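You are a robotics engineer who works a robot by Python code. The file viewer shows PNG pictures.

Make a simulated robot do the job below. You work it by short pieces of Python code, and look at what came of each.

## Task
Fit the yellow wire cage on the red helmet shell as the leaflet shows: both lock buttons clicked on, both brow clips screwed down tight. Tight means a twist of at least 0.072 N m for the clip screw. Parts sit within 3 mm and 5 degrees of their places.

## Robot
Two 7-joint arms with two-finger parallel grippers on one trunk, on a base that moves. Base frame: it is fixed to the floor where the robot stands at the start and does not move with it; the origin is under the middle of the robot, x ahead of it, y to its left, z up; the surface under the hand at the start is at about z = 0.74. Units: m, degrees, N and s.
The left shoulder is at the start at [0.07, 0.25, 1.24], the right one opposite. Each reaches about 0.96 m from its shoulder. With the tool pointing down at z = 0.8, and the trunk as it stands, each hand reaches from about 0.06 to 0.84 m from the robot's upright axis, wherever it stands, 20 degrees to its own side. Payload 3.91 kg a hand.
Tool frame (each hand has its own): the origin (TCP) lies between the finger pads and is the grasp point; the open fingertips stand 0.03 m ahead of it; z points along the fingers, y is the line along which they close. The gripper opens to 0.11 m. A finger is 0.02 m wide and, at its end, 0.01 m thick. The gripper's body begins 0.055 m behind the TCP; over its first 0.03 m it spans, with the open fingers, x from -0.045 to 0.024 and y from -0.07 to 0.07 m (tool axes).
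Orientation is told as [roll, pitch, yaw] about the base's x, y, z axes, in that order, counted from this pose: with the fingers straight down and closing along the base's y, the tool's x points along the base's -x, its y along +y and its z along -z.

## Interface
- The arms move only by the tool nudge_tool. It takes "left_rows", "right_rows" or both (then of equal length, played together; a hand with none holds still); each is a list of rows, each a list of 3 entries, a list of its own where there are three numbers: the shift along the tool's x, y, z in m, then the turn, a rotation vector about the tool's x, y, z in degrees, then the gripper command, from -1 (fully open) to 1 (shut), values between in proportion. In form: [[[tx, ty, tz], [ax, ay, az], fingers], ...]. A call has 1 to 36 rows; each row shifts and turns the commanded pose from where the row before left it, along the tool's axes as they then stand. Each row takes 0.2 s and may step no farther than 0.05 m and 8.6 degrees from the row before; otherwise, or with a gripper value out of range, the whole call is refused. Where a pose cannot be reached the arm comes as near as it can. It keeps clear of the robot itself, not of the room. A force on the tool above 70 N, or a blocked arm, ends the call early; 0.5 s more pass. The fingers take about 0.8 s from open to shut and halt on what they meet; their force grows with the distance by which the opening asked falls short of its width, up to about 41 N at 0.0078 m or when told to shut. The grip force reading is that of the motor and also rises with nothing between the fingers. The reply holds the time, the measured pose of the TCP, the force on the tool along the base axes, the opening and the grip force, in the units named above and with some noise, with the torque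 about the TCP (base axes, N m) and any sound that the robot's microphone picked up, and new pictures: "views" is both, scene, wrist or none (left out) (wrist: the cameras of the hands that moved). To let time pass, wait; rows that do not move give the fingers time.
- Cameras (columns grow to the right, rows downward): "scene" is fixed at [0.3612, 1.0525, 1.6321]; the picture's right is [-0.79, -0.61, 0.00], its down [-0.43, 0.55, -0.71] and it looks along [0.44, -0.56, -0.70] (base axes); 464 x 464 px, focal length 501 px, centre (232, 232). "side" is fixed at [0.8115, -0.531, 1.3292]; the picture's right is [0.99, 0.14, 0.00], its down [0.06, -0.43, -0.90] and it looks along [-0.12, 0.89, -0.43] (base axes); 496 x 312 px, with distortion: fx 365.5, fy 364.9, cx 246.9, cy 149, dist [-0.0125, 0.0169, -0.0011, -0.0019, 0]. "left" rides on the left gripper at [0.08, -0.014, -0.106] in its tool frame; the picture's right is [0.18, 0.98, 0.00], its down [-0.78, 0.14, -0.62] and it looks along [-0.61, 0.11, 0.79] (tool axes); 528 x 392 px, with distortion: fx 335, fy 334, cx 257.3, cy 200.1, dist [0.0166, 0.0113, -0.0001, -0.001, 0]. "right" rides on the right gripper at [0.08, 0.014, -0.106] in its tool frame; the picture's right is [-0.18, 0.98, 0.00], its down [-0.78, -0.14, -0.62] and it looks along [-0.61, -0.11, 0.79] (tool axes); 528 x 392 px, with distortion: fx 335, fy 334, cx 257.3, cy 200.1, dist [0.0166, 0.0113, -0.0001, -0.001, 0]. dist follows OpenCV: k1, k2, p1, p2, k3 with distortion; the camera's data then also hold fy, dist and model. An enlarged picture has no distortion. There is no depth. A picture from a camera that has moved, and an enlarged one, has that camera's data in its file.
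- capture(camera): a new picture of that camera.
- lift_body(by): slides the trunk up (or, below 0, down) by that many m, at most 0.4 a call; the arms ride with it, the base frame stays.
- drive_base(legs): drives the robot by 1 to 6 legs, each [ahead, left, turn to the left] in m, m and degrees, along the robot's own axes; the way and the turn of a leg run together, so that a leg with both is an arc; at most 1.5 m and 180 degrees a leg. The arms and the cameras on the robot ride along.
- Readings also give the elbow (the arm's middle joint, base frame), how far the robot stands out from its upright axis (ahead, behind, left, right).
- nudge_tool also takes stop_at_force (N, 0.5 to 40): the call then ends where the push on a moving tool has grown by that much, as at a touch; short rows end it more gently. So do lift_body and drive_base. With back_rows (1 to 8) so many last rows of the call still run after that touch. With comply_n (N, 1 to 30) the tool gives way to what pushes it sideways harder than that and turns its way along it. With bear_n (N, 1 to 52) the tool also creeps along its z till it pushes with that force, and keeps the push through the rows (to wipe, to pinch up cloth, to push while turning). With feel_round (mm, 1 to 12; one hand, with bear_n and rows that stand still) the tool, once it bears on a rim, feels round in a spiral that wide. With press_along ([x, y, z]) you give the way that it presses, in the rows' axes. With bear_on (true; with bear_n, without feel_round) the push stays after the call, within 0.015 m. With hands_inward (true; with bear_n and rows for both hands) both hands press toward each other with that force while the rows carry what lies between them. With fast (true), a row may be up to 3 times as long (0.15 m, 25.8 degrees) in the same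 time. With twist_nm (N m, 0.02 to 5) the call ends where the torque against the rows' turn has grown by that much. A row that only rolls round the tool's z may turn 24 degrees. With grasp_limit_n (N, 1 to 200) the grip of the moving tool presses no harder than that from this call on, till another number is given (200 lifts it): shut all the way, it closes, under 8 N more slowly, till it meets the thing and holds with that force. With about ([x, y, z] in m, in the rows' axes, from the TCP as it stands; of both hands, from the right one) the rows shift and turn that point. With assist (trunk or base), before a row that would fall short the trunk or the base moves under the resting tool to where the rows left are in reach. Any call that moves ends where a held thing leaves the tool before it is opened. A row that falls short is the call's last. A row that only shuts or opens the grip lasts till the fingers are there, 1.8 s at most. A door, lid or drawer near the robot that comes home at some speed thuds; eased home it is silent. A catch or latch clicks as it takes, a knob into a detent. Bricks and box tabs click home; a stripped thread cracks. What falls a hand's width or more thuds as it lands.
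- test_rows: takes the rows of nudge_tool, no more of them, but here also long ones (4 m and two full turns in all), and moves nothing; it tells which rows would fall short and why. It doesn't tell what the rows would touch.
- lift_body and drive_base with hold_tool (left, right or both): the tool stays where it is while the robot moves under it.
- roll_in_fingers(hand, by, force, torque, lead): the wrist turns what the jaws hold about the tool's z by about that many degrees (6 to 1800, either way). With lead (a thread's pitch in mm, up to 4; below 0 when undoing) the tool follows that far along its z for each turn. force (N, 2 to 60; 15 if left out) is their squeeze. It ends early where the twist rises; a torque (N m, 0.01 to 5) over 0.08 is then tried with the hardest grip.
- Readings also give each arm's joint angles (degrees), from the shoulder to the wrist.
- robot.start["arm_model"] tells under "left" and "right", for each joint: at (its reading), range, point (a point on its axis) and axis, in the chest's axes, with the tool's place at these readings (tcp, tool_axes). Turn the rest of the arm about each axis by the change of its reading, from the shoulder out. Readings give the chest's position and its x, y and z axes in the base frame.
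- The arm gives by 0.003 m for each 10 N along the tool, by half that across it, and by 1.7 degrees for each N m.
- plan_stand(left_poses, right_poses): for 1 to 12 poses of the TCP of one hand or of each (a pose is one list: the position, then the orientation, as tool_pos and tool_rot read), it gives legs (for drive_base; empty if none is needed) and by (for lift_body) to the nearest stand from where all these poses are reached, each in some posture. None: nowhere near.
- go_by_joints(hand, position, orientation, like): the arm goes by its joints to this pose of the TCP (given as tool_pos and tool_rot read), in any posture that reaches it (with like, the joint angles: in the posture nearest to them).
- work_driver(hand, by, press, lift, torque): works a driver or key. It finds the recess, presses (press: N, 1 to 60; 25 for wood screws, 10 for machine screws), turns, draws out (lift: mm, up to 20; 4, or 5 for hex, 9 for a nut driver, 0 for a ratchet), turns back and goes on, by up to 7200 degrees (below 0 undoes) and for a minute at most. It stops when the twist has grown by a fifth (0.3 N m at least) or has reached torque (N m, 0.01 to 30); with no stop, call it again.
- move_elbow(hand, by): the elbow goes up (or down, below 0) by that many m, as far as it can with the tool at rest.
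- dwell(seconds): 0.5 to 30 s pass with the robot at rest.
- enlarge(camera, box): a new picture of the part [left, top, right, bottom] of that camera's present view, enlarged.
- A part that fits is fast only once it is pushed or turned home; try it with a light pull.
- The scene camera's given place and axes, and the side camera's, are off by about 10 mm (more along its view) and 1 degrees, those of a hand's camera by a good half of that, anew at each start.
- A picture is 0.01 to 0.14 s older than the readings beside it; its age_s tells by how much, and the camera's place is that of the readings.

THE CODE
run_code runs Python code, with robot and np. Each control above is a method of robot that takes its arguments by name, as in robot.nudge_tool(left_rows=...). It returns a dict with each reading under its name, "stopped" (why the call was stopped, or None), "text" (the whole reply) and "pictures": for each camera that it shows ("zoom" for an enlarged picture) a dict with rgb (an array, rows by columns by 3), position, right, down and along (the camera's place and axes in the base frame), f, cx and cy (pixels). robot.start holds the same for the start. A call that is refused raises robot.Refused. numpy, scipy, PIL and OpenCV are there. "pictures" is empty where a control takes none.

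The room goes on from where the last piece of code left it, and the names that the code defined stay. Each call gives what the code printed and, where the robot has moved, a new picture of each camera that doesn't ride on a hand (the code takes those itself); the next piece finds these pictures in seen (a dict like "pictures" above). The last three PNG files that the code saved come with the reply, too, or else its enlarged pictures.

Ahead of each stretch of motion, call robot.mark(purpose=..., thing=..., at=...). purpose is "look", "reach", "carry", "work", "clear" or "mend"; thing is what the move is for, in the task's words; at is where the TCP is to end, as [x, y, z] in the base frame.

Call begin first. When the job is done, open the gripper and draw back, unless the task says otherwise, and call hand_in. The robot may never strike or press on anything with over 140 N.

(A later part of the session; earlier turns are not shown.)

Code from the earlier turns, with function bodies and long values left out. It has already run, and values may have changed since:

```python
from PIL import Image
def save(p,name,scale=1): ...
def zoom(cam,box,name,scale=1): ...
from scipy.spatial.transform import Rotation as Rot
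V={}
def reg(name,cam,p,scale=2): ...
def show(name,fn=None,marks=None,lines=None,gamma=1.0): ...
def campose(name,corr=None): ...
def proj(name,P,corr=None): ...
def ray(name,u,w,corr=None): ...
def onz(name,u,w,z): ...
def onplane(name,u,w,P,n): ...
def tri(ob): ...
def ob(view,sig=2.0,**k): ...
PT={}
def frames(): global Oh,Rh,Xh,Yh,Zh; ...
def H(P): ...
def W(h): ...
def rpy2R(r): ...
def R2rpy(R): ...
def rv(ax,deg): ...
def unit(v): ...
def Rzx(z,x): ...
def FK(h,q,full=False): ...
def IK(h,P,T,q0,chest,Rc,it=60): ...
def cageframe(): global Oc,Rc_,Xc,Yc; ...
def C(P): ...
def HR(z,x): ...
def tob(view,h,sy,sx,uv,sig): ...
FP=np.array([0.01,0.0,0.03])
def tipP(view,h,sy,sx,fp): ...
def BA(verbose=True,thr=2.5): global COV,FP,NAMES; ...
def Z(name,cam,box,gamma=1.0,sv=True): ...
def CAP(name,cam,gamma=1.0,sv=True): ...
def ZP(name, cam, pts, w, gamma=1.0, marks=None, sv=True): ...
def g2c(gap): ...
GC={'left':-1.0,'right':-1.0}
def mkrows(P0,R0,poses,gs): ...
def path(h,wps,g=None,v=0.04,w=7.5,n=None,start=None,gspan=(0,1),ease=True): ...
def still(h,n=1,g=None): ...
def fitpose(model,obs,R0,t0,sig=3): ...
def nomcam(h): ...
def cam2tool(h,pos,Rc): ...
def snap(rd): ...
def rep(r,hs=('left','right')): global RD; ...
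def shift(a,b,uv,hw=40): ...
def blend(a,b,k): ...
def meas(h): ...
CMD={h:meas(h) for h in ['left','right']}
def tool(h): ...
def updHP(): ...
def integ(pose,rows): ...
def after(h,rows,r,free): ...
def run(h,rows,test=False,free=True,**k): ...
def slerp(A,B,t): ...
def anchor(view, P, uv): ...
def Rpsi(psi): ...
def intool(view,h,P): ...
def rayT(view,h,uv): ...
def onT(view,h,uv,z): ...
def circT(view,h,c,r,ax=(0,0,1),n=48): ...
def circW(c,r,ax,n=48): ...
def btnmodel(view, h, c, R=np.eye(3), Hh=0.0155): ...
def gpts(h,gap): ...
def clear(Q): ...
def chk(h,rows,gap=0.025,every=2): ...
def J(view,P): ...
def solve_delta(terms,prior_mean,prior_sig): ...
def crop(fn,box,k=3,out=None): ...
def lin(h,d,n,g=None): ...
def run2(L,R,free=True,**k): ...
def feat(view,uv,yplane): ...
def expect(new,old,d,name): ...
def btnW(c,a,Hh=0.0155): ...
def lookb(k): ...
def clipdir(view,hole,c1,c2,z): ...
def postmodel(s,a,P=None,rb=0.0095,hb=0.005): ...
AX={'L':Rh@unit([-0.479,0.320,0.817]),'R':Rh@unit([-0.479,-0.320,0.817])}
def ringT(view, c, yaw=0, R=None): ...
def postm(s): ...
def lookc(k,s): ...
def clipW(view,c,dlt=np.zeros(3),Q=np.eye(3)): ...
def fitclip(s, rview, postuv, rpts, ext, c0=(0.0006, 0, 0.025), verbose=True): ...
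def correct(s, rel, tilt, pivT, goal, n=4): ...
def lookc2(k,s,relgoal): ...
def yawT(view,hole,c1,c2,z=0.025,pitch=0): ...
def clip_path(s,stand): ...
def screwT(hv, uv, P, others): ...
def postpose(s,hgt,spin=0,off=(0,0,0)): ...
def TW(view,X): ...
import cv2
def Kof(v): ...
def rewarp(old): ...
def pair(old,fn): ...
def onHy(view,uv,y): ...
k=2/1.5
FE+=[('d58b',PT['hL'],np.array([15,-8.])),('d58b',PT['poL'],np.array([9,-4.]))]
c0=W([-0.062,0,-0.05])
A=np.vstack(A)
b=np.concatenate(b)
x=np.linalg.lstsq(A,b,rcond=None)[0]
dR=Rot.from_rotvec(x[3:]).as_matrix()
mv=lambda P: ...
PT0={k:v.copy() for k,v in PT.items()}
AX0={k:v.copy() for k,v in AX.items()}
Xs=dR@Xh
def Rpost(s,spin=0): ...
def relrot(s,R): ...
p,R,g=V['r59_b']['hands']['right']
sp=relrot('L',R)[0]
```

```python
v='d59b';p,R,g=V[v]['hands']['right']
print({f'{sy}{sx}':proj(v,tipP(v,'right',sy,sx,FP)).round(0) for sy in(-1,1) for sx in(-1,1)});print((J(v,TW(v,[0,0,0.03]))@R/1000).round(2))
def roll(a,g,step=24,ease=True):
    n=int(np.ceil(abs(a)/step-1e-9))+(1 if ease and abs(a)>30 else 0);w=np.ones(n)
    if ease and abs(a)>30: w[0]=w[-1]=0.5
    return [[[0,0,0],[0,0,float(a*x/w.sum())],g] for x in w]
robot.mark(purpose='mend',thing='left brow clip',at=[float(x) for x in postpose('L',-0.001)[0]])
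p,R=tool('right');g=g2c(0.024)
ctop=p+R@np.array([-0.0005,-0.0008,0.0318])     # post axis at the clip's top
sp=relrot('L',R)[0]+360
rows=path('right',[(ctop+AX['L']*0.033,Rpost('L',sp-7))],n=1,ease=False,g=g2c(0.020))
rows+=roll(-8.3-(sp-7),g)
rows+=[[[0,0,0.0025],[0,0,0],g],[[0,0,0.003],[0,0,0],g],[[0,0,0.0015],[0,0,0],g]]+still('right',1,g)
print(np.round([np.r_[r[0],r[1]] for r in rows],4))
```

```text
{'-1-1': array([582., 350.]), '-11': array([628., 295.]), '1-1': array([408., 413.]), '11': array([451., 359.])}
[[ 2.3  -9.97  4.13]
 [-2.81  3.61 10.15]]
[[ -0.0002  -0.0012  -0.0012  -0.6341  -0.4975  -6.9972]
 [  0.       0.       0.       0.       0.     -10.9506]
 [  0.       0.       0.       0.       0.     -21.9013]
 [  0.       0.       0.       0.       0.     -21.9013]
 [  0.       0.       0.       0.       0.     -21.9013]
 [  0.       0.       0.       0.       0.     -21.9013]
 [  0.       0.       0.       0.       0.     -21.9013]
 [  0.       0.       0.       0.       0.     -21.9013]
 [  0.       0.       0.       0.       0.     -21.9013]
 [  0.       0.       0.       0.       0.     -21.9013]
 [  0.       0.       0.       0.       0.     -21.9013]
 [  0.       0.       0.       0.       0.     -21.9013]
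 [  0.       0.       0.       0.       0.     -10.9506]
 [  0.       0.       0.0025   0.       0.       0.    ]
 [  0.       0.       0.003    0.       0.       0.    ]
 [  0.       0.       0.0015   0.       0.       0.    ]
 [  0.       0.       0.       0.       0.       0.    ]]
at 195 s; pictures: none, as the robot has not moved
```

```python
p,R=tool('right');g=g2c(0.024)
ctop=p+R@np.array([0.00035,-0.0006,0.0305])
rows=path('right',[(ctop+AX['L']*0.0325,Rpost('L',sp-1))],n=1,ease=False,g=g2c(0.020))
rows+=roll(-8.3-(sp-1),g)
rows+=[[[0,0,0.002],[0,0,0],g],[[0,0,0.003],[0,0,0],g],[[0,0,0.0015],[0,0,0],g]]+still('right',2,g)
r=run('right',rows,grasp_limit_n=2)
Z('r60_a','right',[190,110,350,229],gamma=0.8)
ZP('d60b','side',[PT0['poL']+AX0['L']*0.008],20,gamma=0.7)
ZP('l60_b','left',[PT['poL']+AX['L']*0.004],60,gamma=0.8)
```

```text
t 198.4 stopped None
right H [-0.1427  0.0408  0.0792] read [-0.1436  0.0429  0.079 ] rot [-26.35 -23.04   7.5 ] 
  F_H [ 0.78 -0.37 -0.7 ] F_tool [-0.3  -0.13  1.06] M_tool [0.022 0.003 0.025] gap 0.0239 grip 0.0 q [92.6, -17.5, -116.2, 89.0, -108.5, 90.5, -81.8]
  > left_mean force: [0.02, 0.2, 0.06]
  > right_mean force: [0.08, 0.04, -0.12]
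  > right joints allow a turn about the tool's z of: [270.0, -90.0]
  meas-cmd mm (H) [1.3  0.22 0.86] deg [-0.    0.08 -0.02]
  now right [-0.144   0.0417  0.0786]
at 198 s; pictures: scene, side, r60_a.png, d60b.png, l60_b.png
```

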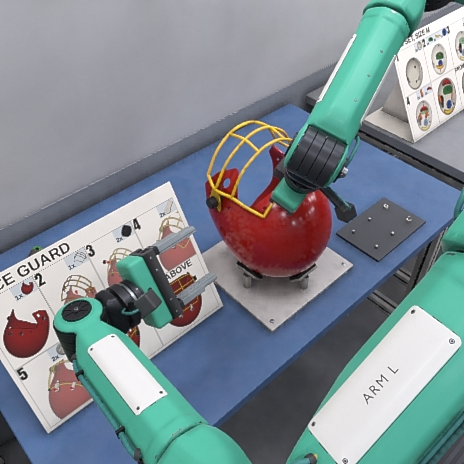

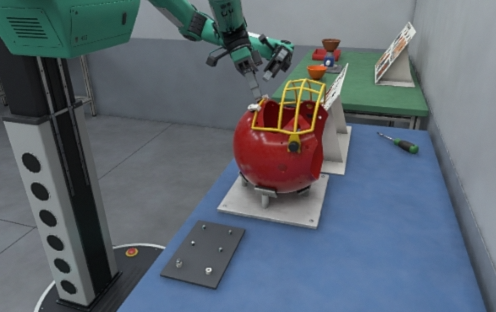

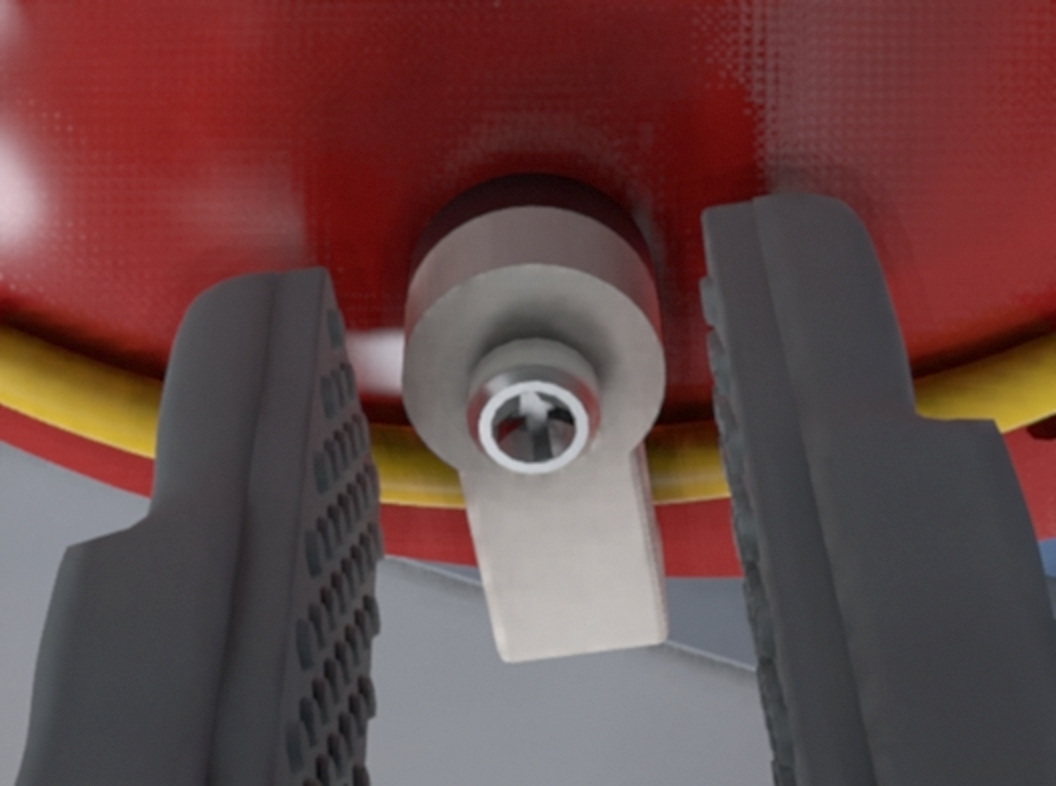

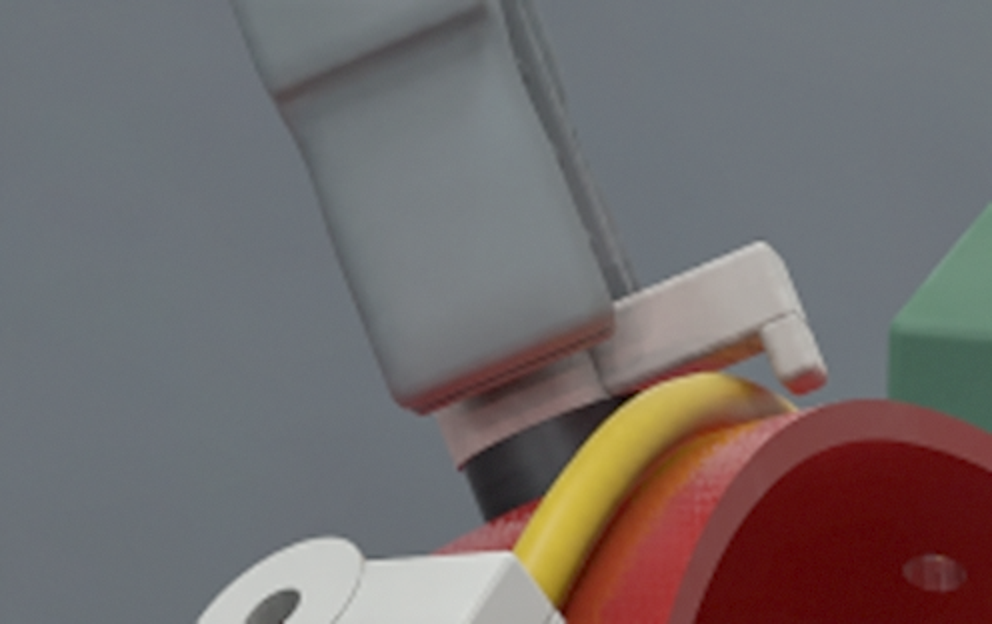

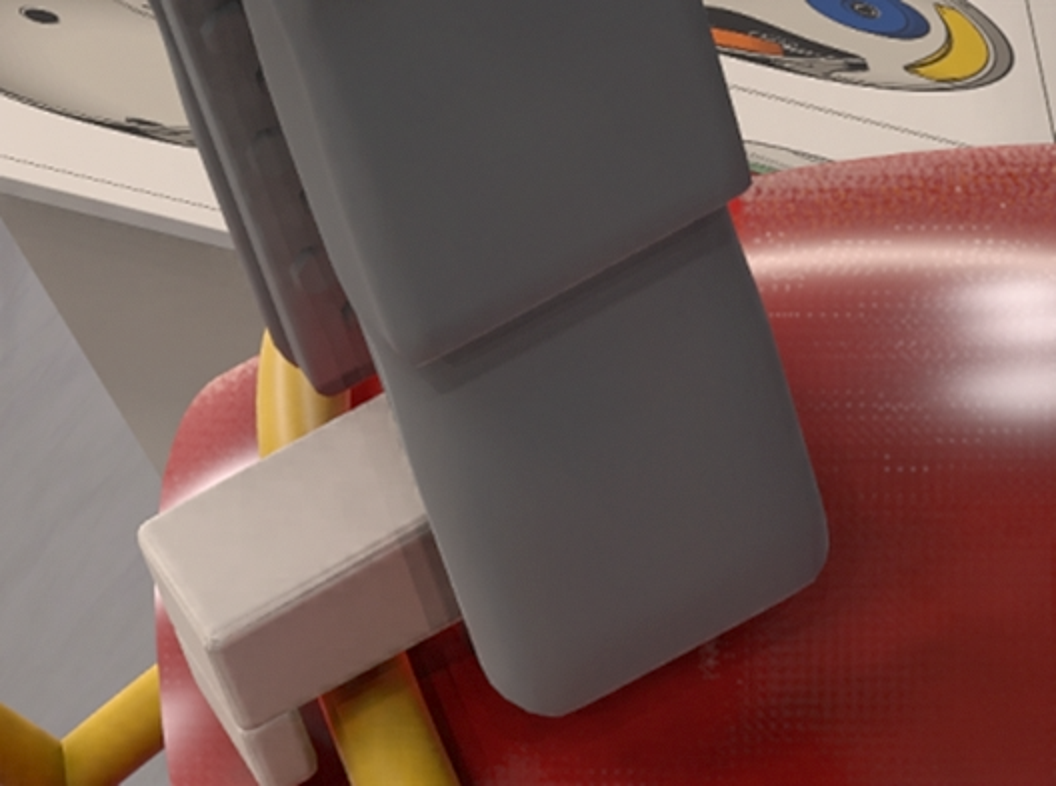

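```python
def edgeyaw(view,s,e1,e2,z):
    # e1 near the ring, e2 near the hook, on one long edge of the arm's top
    p,R,g=V[view]['hands']['right'];sp=relrot(s,R)[0];e=onT(view,'right',e2,z)-onT(view,'right',e1,z);y=(np.degrees(np.arctan2(e[1],e[0]))+360)%360-180
    return round(y,2),round((y+sp+180)%360-180,2)
v='r60_a'
for z in(0.0255,0.026,0.0265,0.027): print(z,'ring',(onT(v,'right',(534,374),z)*1000).round(2),'head',(onT(v,'right',(534,427),z-0.005)*1000).round(2))
yawT(v,(534,374),(502,663),(668,642),0.026);print(edgeyaw(v,'L',(459,472),(501,655),0.026),relrot('L',V[v]['hands']['right'][1]))
show(v,lines=[circT(v,'right',onT(v,'right',(534,374),0.026),0.009)],gamma=0.8)
v='d60b';p,R,g=V[v]['hands']['right']
print({f'{sy}{sx}':proj(v,tipP(v,'right',sy,sx,FP)).round(0) for sy in(-1,1) for sx in(-1,1)});print((J(v,TW(v,[0,0,0.03]))@R/1000).round(2))
```

```text
0.0255 ring [ 1.56  0.16 25.5 ] head [ 0.59 -0.11 20.5 ]
0.026 ring [ 1.25  0.12 26.  ] head [ 0.26 -0.15 21.  ]
0.0265 ring [ 0.94  0.09 26.5 ] head [-0.07 -0.18 21.5 ]
0.027 ring [ 0.63  0.06 27.  ] head [-0.4  -0.22 22.  ]
r60_a hole [ 1.2535  0.1249 26.    ] len 24.905075963479078 yaw in tool -0.34903475705523296 by end edge 0.16675308019064894
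(np.float64(-1.11), np.float64(-9.3)) (np.float64(-8.19626780920779), array([ 0.05, -0.06]))
{'-1-1': array([630., 332.]), '-11': array([430., 415.]), '1-1': array([668., 364.]), '11': array([473., 445.])}
[[-10.18   1.59   3.98]
 [  4.25   1.2   10.24]]
at 198 s; pictures: r60_a.png
```

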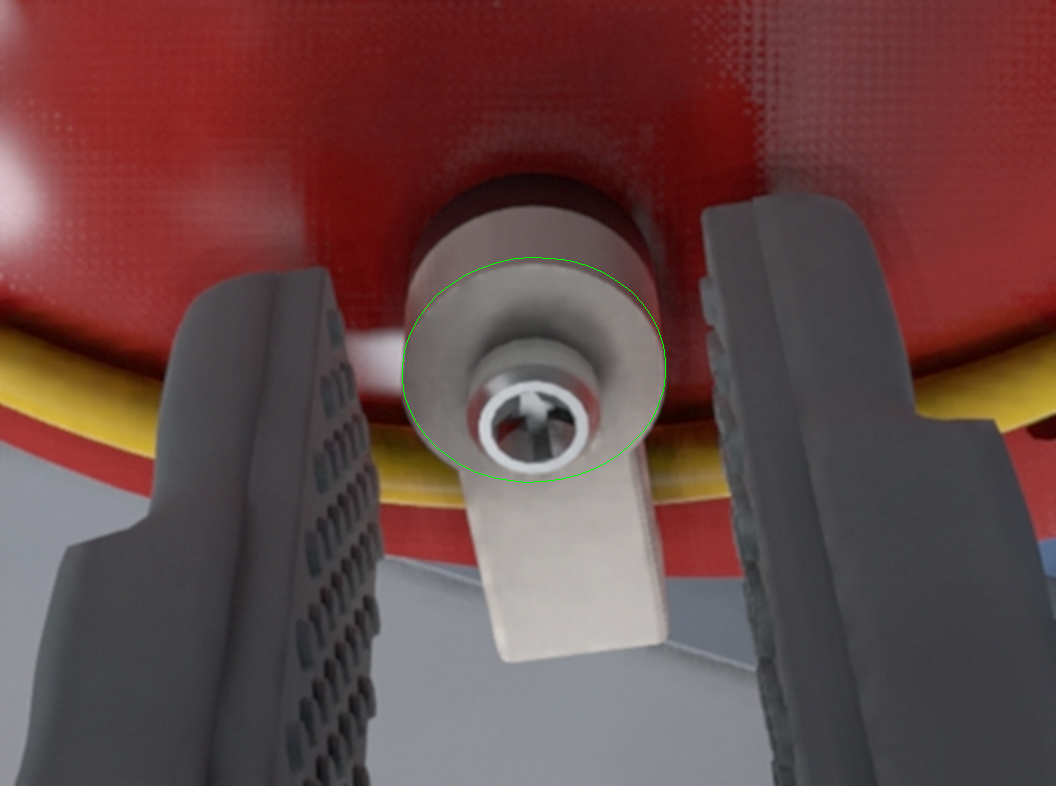

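```python
r=run('right',still('right',1,1.0),grasp_limit_n=2,free=False)
r=run('right',[[[0,0,0],[0,0,a],1.0] for a in(2.3,4.6,2.3)]+still('right',1),about=[0.0006,0.0001,0.03],free=False)
Z('r61_a','right',[190,110,350,229],gamma=0.8)
ZP('d61b','side',[PT0['poL']+AX0['L']*0.008],20,gamma=0.7)
print(relrot('L',V['r61_a']['hands']['right'][1]))
```

```text
t 199.2 stopped None
right H [-0.1424  0.041   0.0792] read [-0.1434  0.0429  0.079 ] rot [-26.43 -22.89   7.53] 
  F_H [0.  0.  0.7] F_tool [-0.27 -0.29 -0.58] M_tool [-0.017 -0.039  0.016] gap 0.0179 grip 3.2 q [92.6, -17.5, -116.2, 88.8, -108.4, 90.6, -82.0]
  > left_mean force: [-0.05, 0.15, 0.0]
  > right_mean force: [-0.29, 0.29, 0.12]
  > right joints allow a turn about the tool's z of: [270.0, -90.0]
  now right [-0.1429  0.0419  0.0791]
t 200.4 stopped None
right H [-0.1453  0.0419  0.0792] read [-0.1461  0.0421  0.0783] rot [-22.35 -27.04  -1.77] 
  F_H [0.01 0.51 0.3 ] F_tool [-0.21  0.38 -0.4 ] M_tool [-0.013 -0.001 -0.029] gap 0.0179 grip 3.5 q [91.9, -17.1, -115.6, 89.2, -109.5, 91.3, -72.4]
  > right joints allow a turn about the tool's z of: [260.0, -100.0]
  now right [-0.1457  0.042   0.0788]
(np.float64(1.1027617148247997), array([-0.12,  0.02]))
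at 200 s; pictures: scene, side, r61_a.png, d61b.png
```

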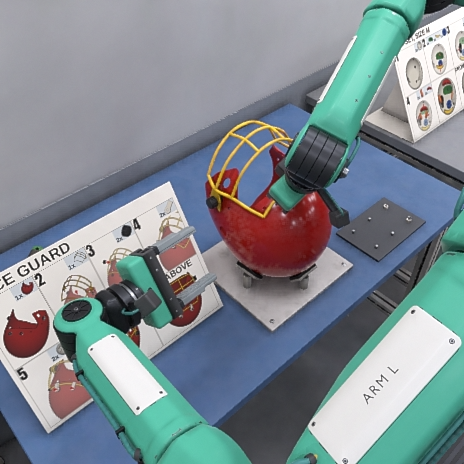

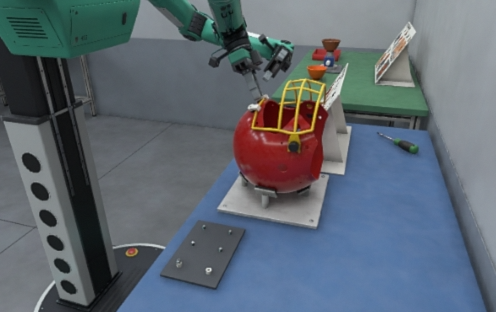

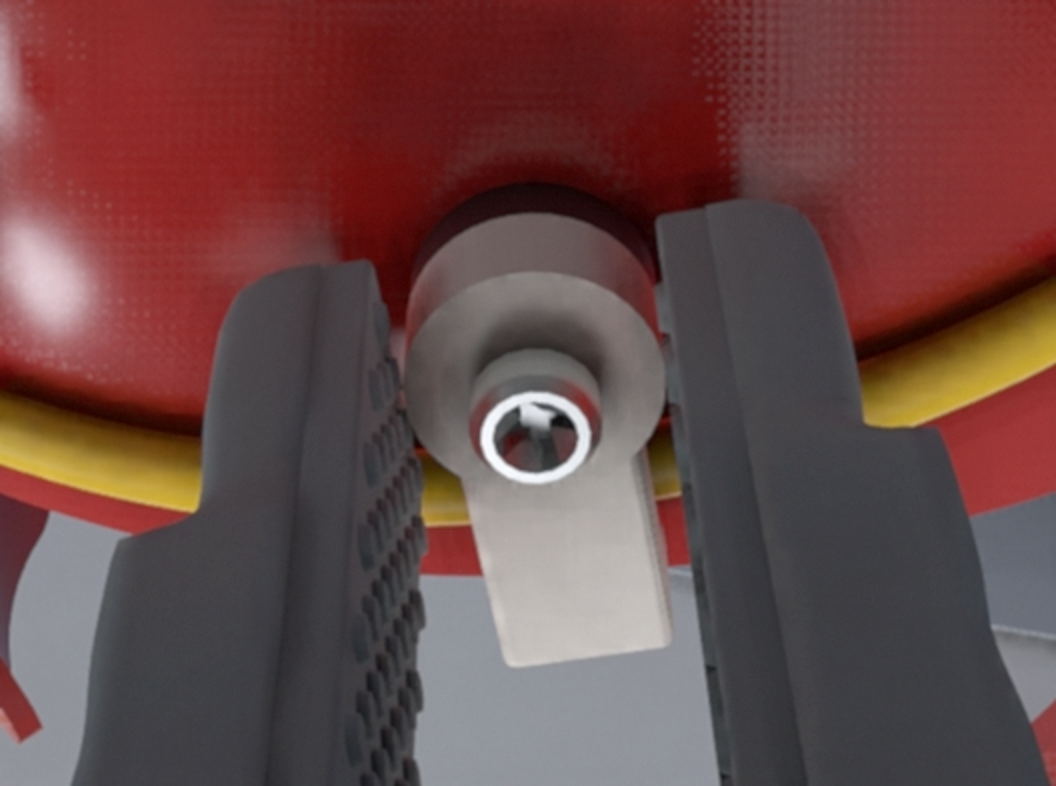

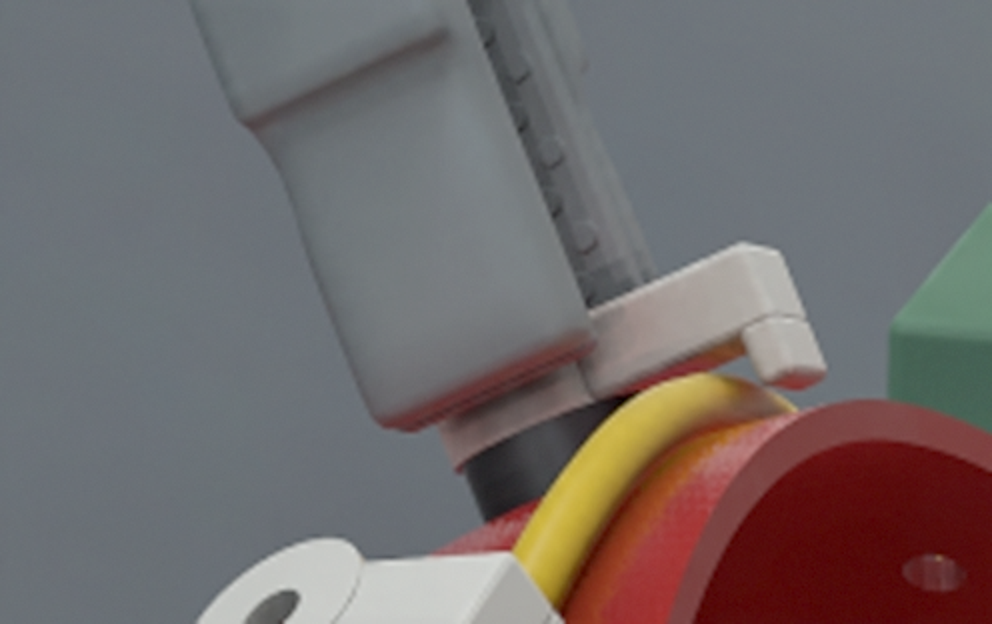

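```python
print((onT('r61_a','right',(536,437),0.0208)*1000).round(2));yawT('r61_a',(535,388),(506,668),(672,646),0.026)
robot.mark(purpose='work',thing='clip screw of the left brow clip',at=[float(x) for x in postpose('L',0.0048)[0]])
g=g2c(0.022)
rows=still('right',1,g)+[[[0,0,-0.002],[0,0,0],g],[[-0.0002,-0.0001,-0.0038],[0,0,0],g],[[0,0,0],[0,0,0],g]]+roll(-72,g2c(0.015))+still('right',1,g2c(0.015))
r=run('right',rows)
Z('r62_a','right',[215,110,325,192],gamma=0.8)
ZP('d62b','side',[PT0['poL']+AX0['L']*0.008],20,gamma=0.7)
print(relrot('L',V['r62_a']['hands']['right'][1]))
v='d62b';p,R,g=V[v]['hands']['right']
print({f'{sy}{sx}':proj(v,tipP(v,'right',sy,sx,FP)).round(0) for sy in(-1,1) for sx in(-1,1)});print((J(v,TW(v,[0,0,0.03]))@R/1000).round(2))
```

```text
[-0.42 -0.12 20.8 ]
r61_a hole [ 0.1274  0.0273 26.    ] len 24.26599591613773 yaw in tool -1.1487315464951702 by end edge -0.2905149097146587
t 202.8 stopped None
right H [-0.1474  0.0425  0.0843] read [-0.1475  0.0426  0.0841] rot [-32.74  10.74  61.77] 
  F_H [-0.6  -0.61 -0.7 ] F_tool [0.63 0.77 0.49] M_tool [ 0.024  0.015 -0.016] gap 0.0149 grip 0.1 q [95.0, -18.6, -117.7, 89.3, -105.9, 88.5, -143.7]
  > right joints allow a turn about the tool's z of: [330.0, -30.0]
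  meas-cmd mm (H) [ 0.78 -1.22  0.54] deg [-0.12  0.37  0.08]
  now right [-0.148   0.0434  0.0839]
(np.float64(-71.12664815251631), array([ 0.27, -0.04]))
{'-1-1': array([632., 282.]), '-11': array([515., 297.]), '1-1': array([495., 353.]), '11': array([377., 369.])}
[[-6.09 -8.33  3.94]
 [ 0.81  4.33 10.24]]
at 203 s; pictures: scene, side, r62_a.png, d62b.png
```

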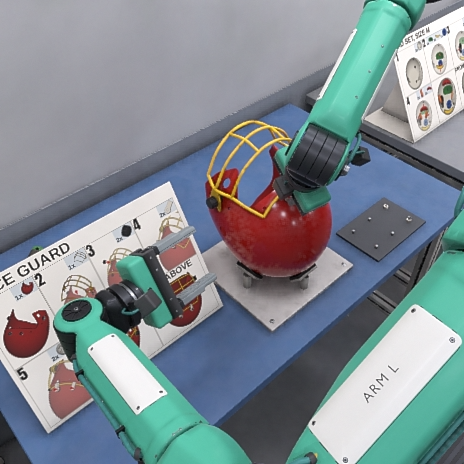

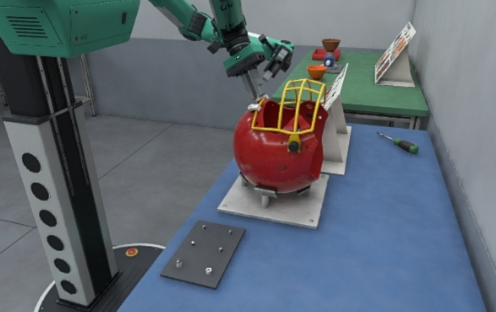

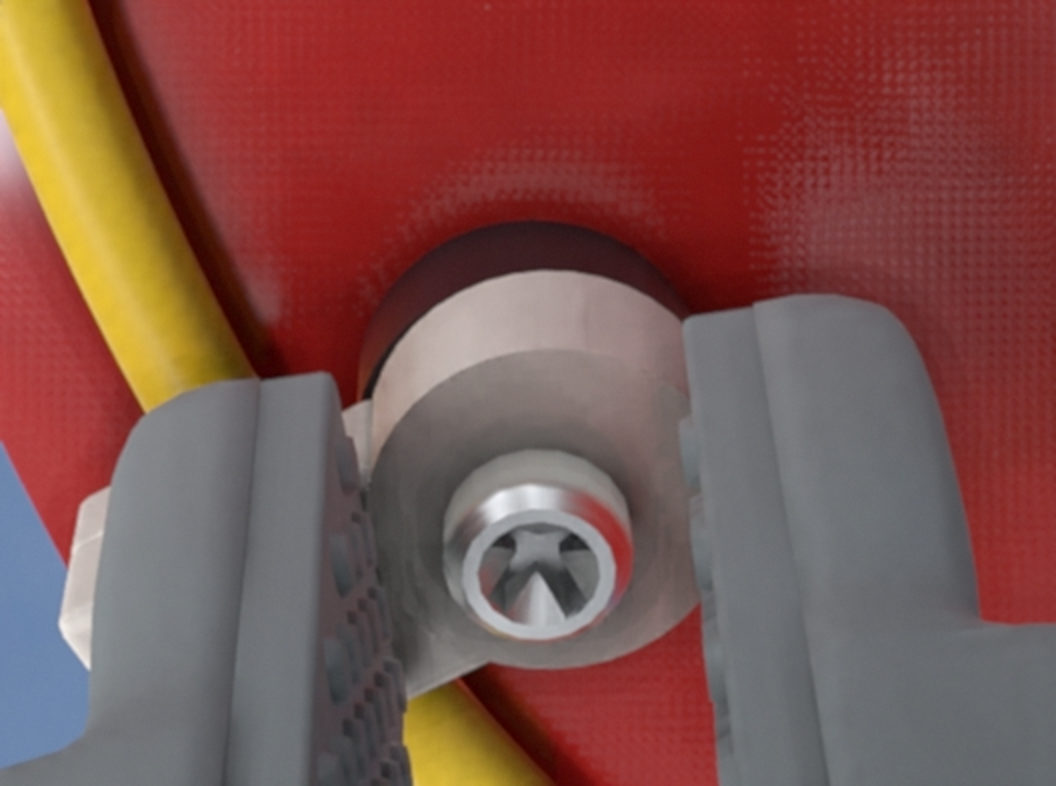

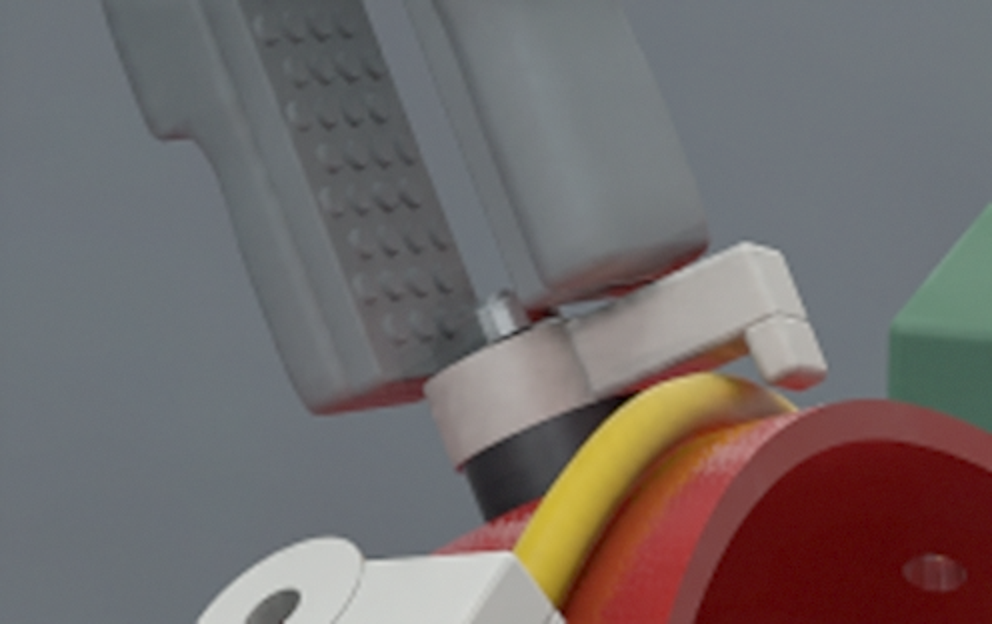

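```python
print((onT('r62_a','right',(539,574),0.0261)*1000).round(2))
r=run('right',[[[-0.00025,0,-0.0004],[0,0,0],GC['right']]]+still('right',1,1.0),grasp_limit_n=7,free=False)
Z('r63_a','right',[245,150,295,187],gamma=0.8)
rows=roll(300,1.0,step=20)+still('right',2,1.0)
r=run('right',rows,twist_nm=0.05,free=False)
Z('r63_b','right',[245,150,295,187],gamma=0.8)
ZP('d63b','side',[PT0['poL']+AX0['L']*0.008],20,gamma=0.7)
print(relrot('L',V['r63_b']['hands']['right'][1]))
```

```text
[-0.53 -0.05 26.1 ]
t 203.7 stopped None
right H [-0.1463  0.0438  0.0845] read [-0.1466  0.0437  0.0831] rot [-32.89  10.42  61.64] 
  F_H [ 0.43 -0.13  0.4 ] F_tool [ 0.06 -0.59 -0.09] M_tool [-0.006 -0.003  0.012] gap 0.0084 grip 27.8 q [93.2, -17.9, -116.5, 89.2, -107.9, 89.9, -143.9]
  > right joints allow a turn about the tool's z of: [330.0, -30.0]
  now right [-0.1465  0.0437  0.0838]
t 207.4 stopped None
right H [-0.1449  0.0409  0.0832] read [-0.1461  0.0428  0.0833] rot [ -7.55  33.85 122.31] 
  F_H [ 3.23 -1.05 -0.6 ] F_tool [ 2.12 -1.38  2.35] M_tool [ 0.001 -0.029  0.016] gap 0.0077 grip 27.1 q [77.3, -12.5, -102.5, 89.2, -125.8, 106.1, 148.0]
  > left_mean force: [0.55, 0.57, 0.44]
  > right_mean force: [2.52, -1.84, -0.2]
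  > right joints allow a turn about the tool's z of: [30.0, -330.0]
  now right [-0.1455  0.0419  0.0833]
(np.float64(-130.79291127562854), array([-0.01, -0.19]))
at 207 s; pictures: scene, side, r63_a.png, r63_b.png, d63b.png
```

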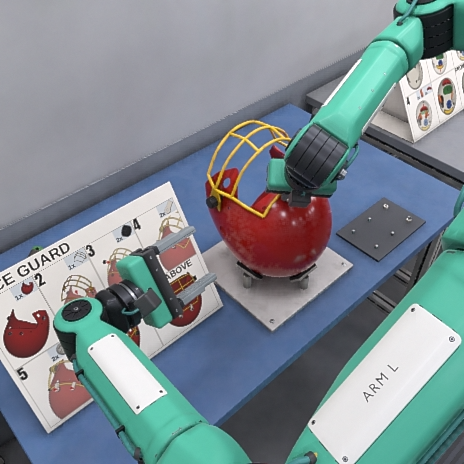

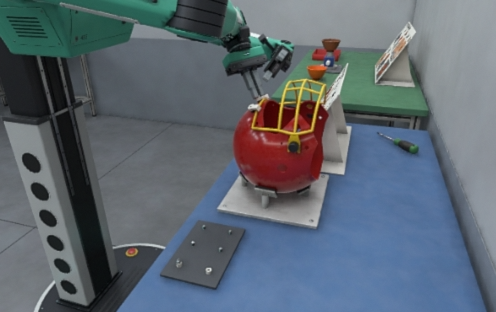

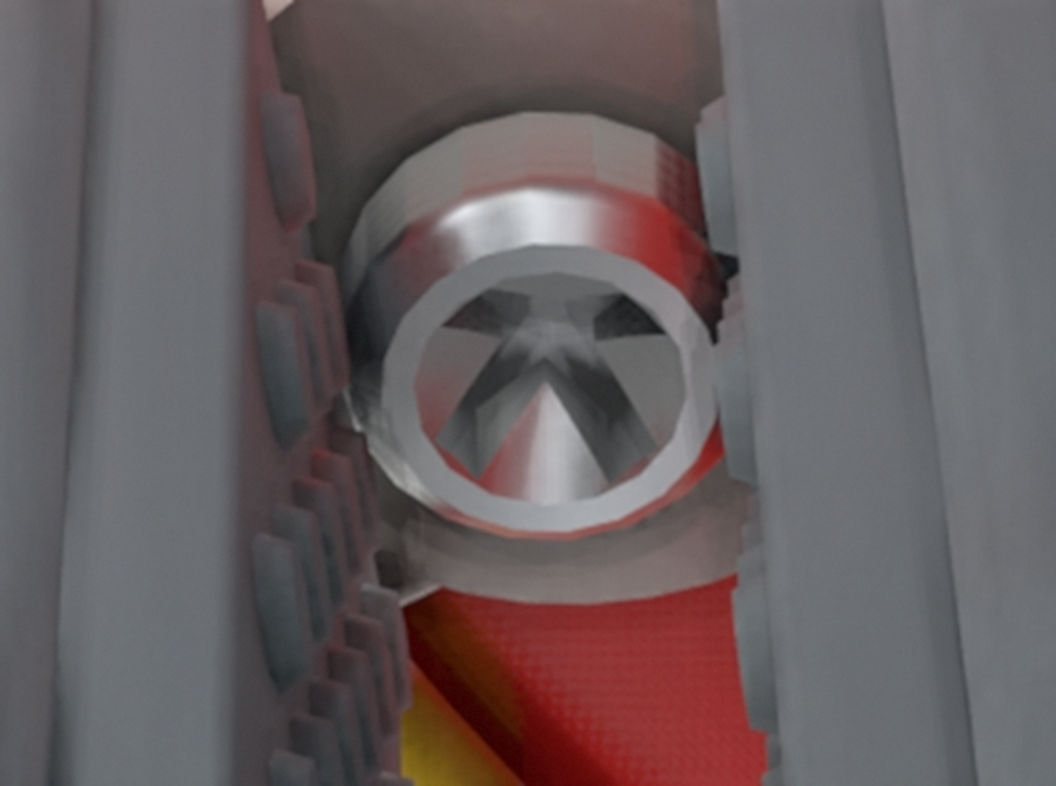

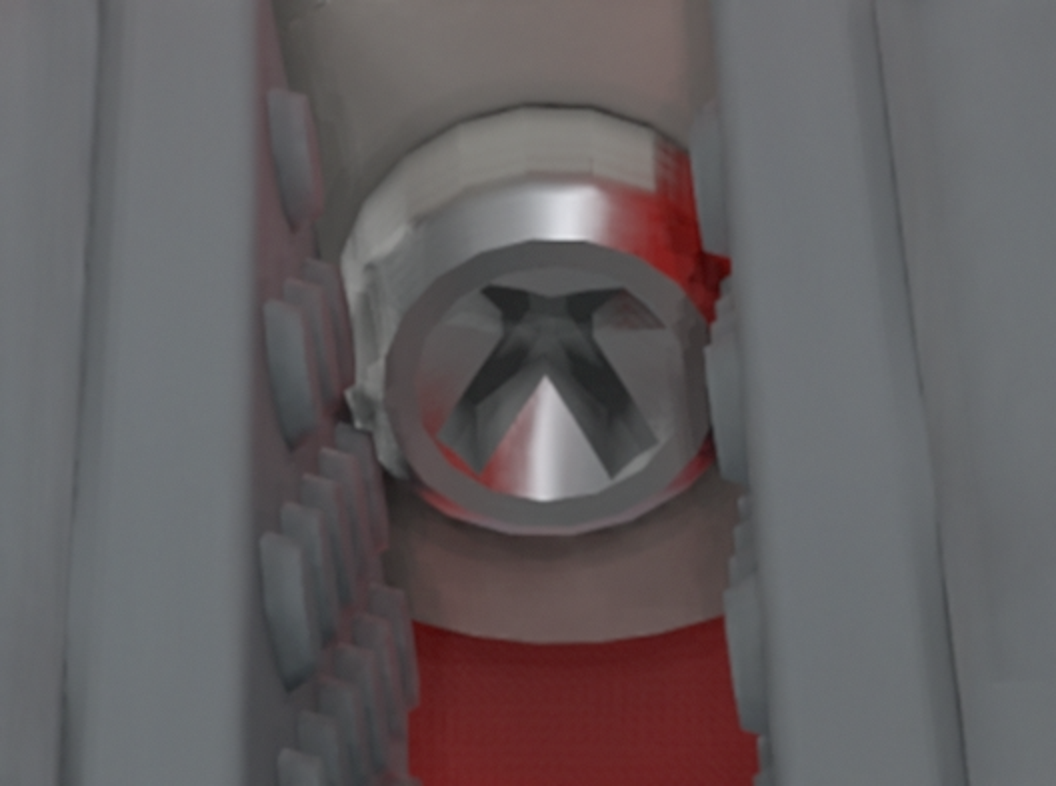

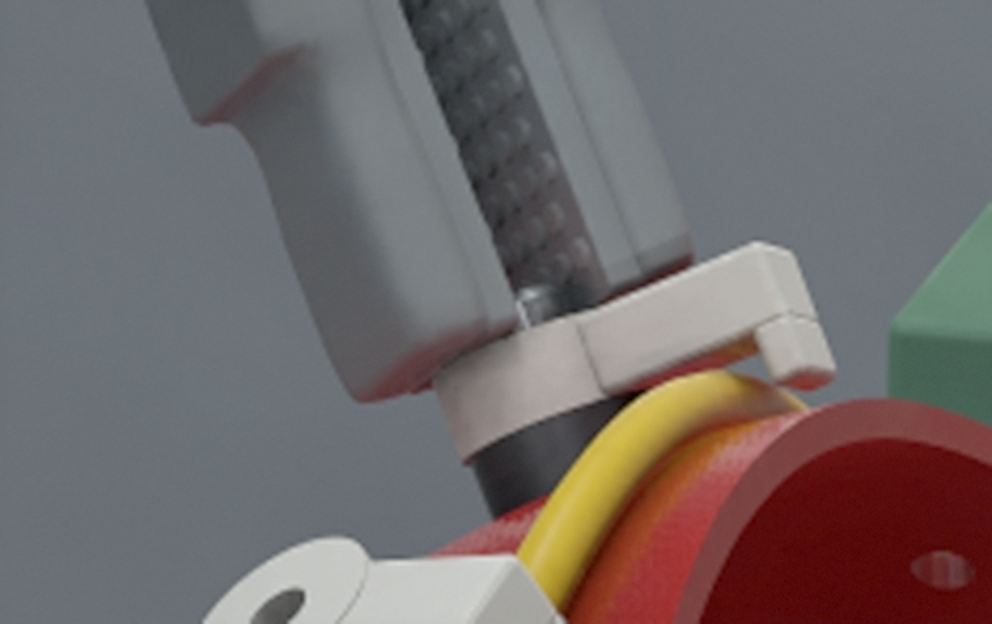

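```python
R=tool('right')[1];Ft=R.T@np.array(r['right_mean force']);print(Ft.round(2))
sh=[float(x) for x in Ft*np.array([0.00015,0.00015,0.00035])]
rows=[[sh,[0,0,4],1.0]]+[[[0,0,0],[0,0,5],1.0]]*4+still('right',2,1.0)
r=run('right',rows,twist_nm=0.06,free=False)
print('mean F tool',(tool('right')[1].T@np.array(r['right_mean force'])).round(2) if 'right_mean force' in r else None)
Z('r64_b','right',[245,150,295,187],gamma=0.8)
ZP('d64b','side',[PT0['poL']+AX0['L']*0.008],20,gamma=0.7)
ZP('l64_c','left',[PT['poL']+AX['L']*0.004],30,gamma=0.8)
print(relrot('L',V['r64_b']['hands']['right'][1]))
```

```text
[ 2.3  -0.9   1.91]
t 209.0 stopped None
right H [-0.1464  0.0425  0.0834] read [-0.146   0.043   0.0833] rot [-21.57  27.69  95.31] 
  F_H [ 2.68 -1.96 -0.4 ] F_tool [ 2.12 -1.35  2.21] M_tool [-0.004  0.046 -0.02 ] gap 0.0077 grip 26.7 q [73.6, -11.8, -99.2, 89.1, -130.3, 109.3, 169.3]
  > left_mean force: [-0.19, -0.19, -0.03]
  > right_mean force: [2.71, -1.92, 0.03]
  > right joints allow a turn about the tool's z of: [10.0, -350.0]
  now right [-0.1462  0.0428  0.0834]
mean F tool [ 1.93 -1.98  1.84]
(np.float64(-106.86477744694488), array([-0.01, -0.18]))
at 209 s; pictures: scene, side, r64_b.png, d64b.png, l64_c.png
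```

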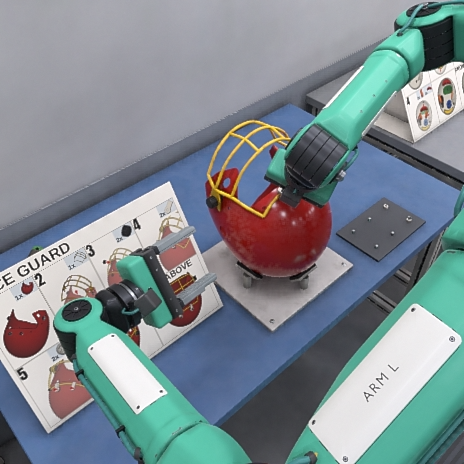

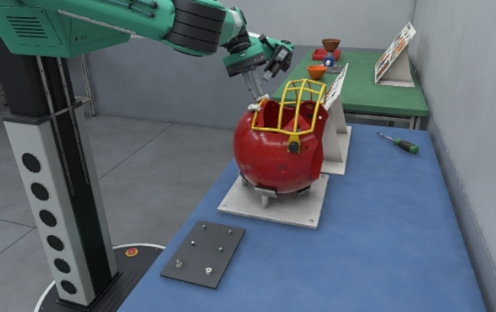

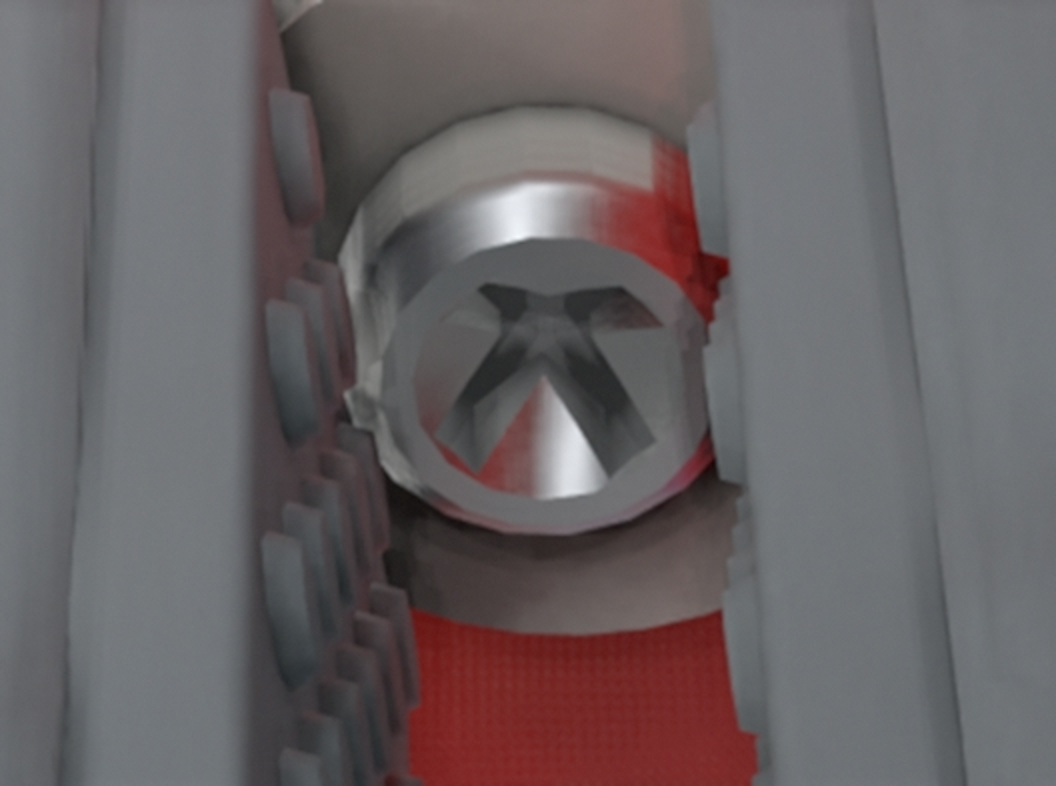

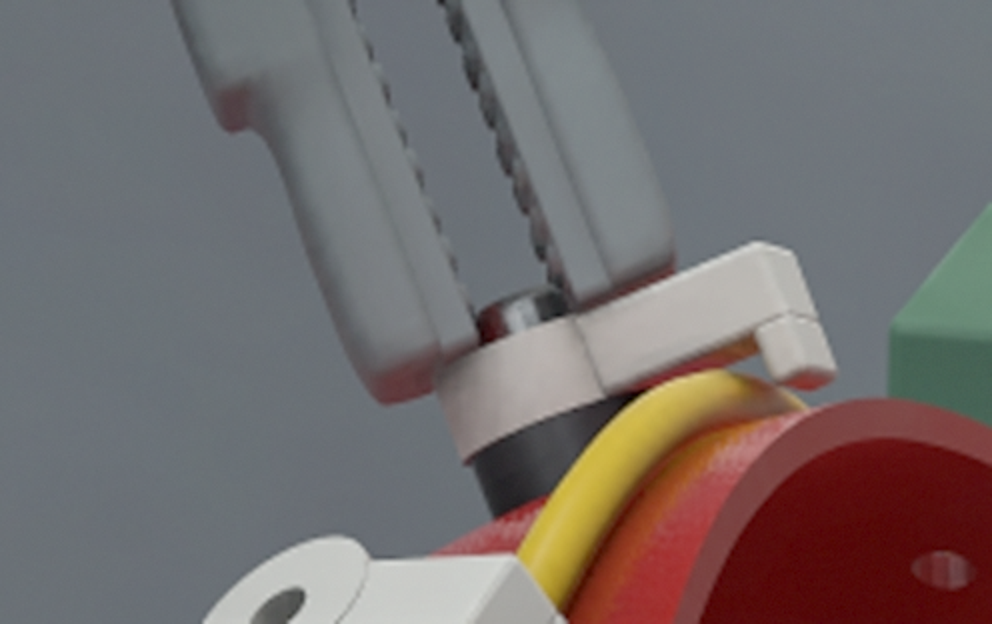

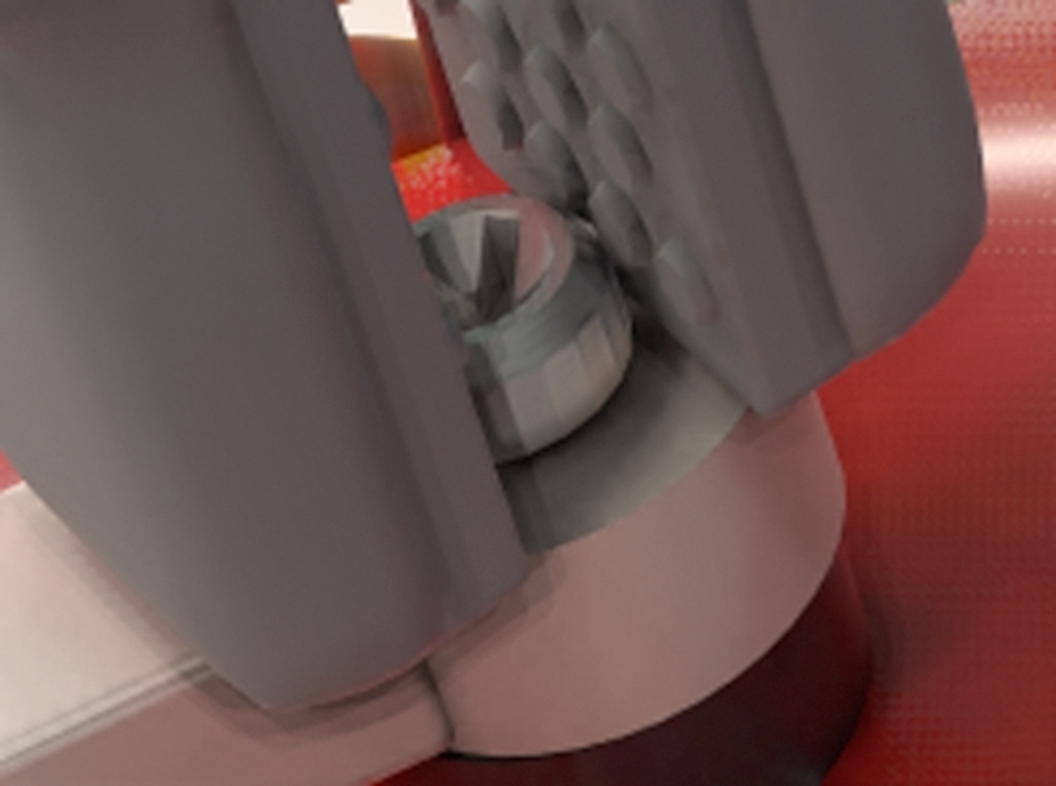

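```python
r=run('right',[[[0.00045,-0.00045,0.0004],[0,0,0],1.0]]+still('right',2,1.0),grasp_limit_n=2,free=False)
print('mean F tool',(tool('right')[1].T@np.array(r['right_mean force'])).round(2))
g=g2c(0.016)
rows=still('right',1,g)+[[[0,0,-0.003],[0,0,0],g]]+roll(-298,g)+still('right',1,g)
r=run('right',rows,free=False)
Z('r65_a','right',[215,110,325,192],gamma=0.8)
ZP('d65b','side',[PT0['poL']+AX0['L']*0.008],20,gamma=0.7)
def sidetips(v):
    p,R,g=V[v]['hands']['right']
    print({f'{sy}{sx}':proj(v,tipP(v,'right',sy,sx,FP)).round(0) for sy in(-1,1) for sx in(-1,1)});print((J(v,TW(v,[0,0,0.03]))@R/1000).round(2))
sidetips('d65b');print(relrot('L',V['r65_a']['hands']['right'][1]))
```

```text
t 209.7 stopped None
right H [-0.1448  0.0429  0.0835] read [-0.146   0.0429  0.0833] rot [-21.55  27.73  95.44] 
  F_H [ 1.6  -0.43 -0.1 ] F_tool [ 0.7  -1.15  0.97] M_tool [0.005 0.006 0.037] gap 0.0076 grip 27.2 q [73.6, -11.8, -99.2, 89.1, -130.3, 109.2, 169.2]
  > left_mean force: [-0.03, 0.27, -0.38]
  > right_mean force: [1.66, -0.44, 0.33]
  > right joints allow a turn about the tool's z of: [10.0, -350.0]
  now right [-0.1454  0.0429  0.0834]
mean F tool [ 0.68 -1.5   0.58]
t 213.8 stopped None
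right H [-0.1475  0.0439  0.0856] read [-0.1476  0.0435  0.085 ] rot [-34.14  -3.93  40.22] 
  F_H [ 0.4  -0.54  0.4 ] F_tool [ 0.13 -0.77  0.03] M_tool [ 0.006 -0.007  0.004] gap 0.0157 grip 0.1 q [93.8, -18.1, -116.6, 89.4, -107.3, 89.9, -118.0]
  > right joints allow a turn about the tool's z of: [300.0, -50.0]
  now right [-0.1476  0.0437  0.0853]
{'-1-1': array([640., 250.]), '-11': array([462., 301.]), '1-1': array([555., 312.]), '11': array([380., 363.])}
[[-9.1  -4.82  3.98]
 [ 2.65  3.56 10.22]]
(np.float64(-45.14366465343537), array([0.07, 0.08]))
at 214 s; pictures: scene, side, r65_a.png, d65b.png
```

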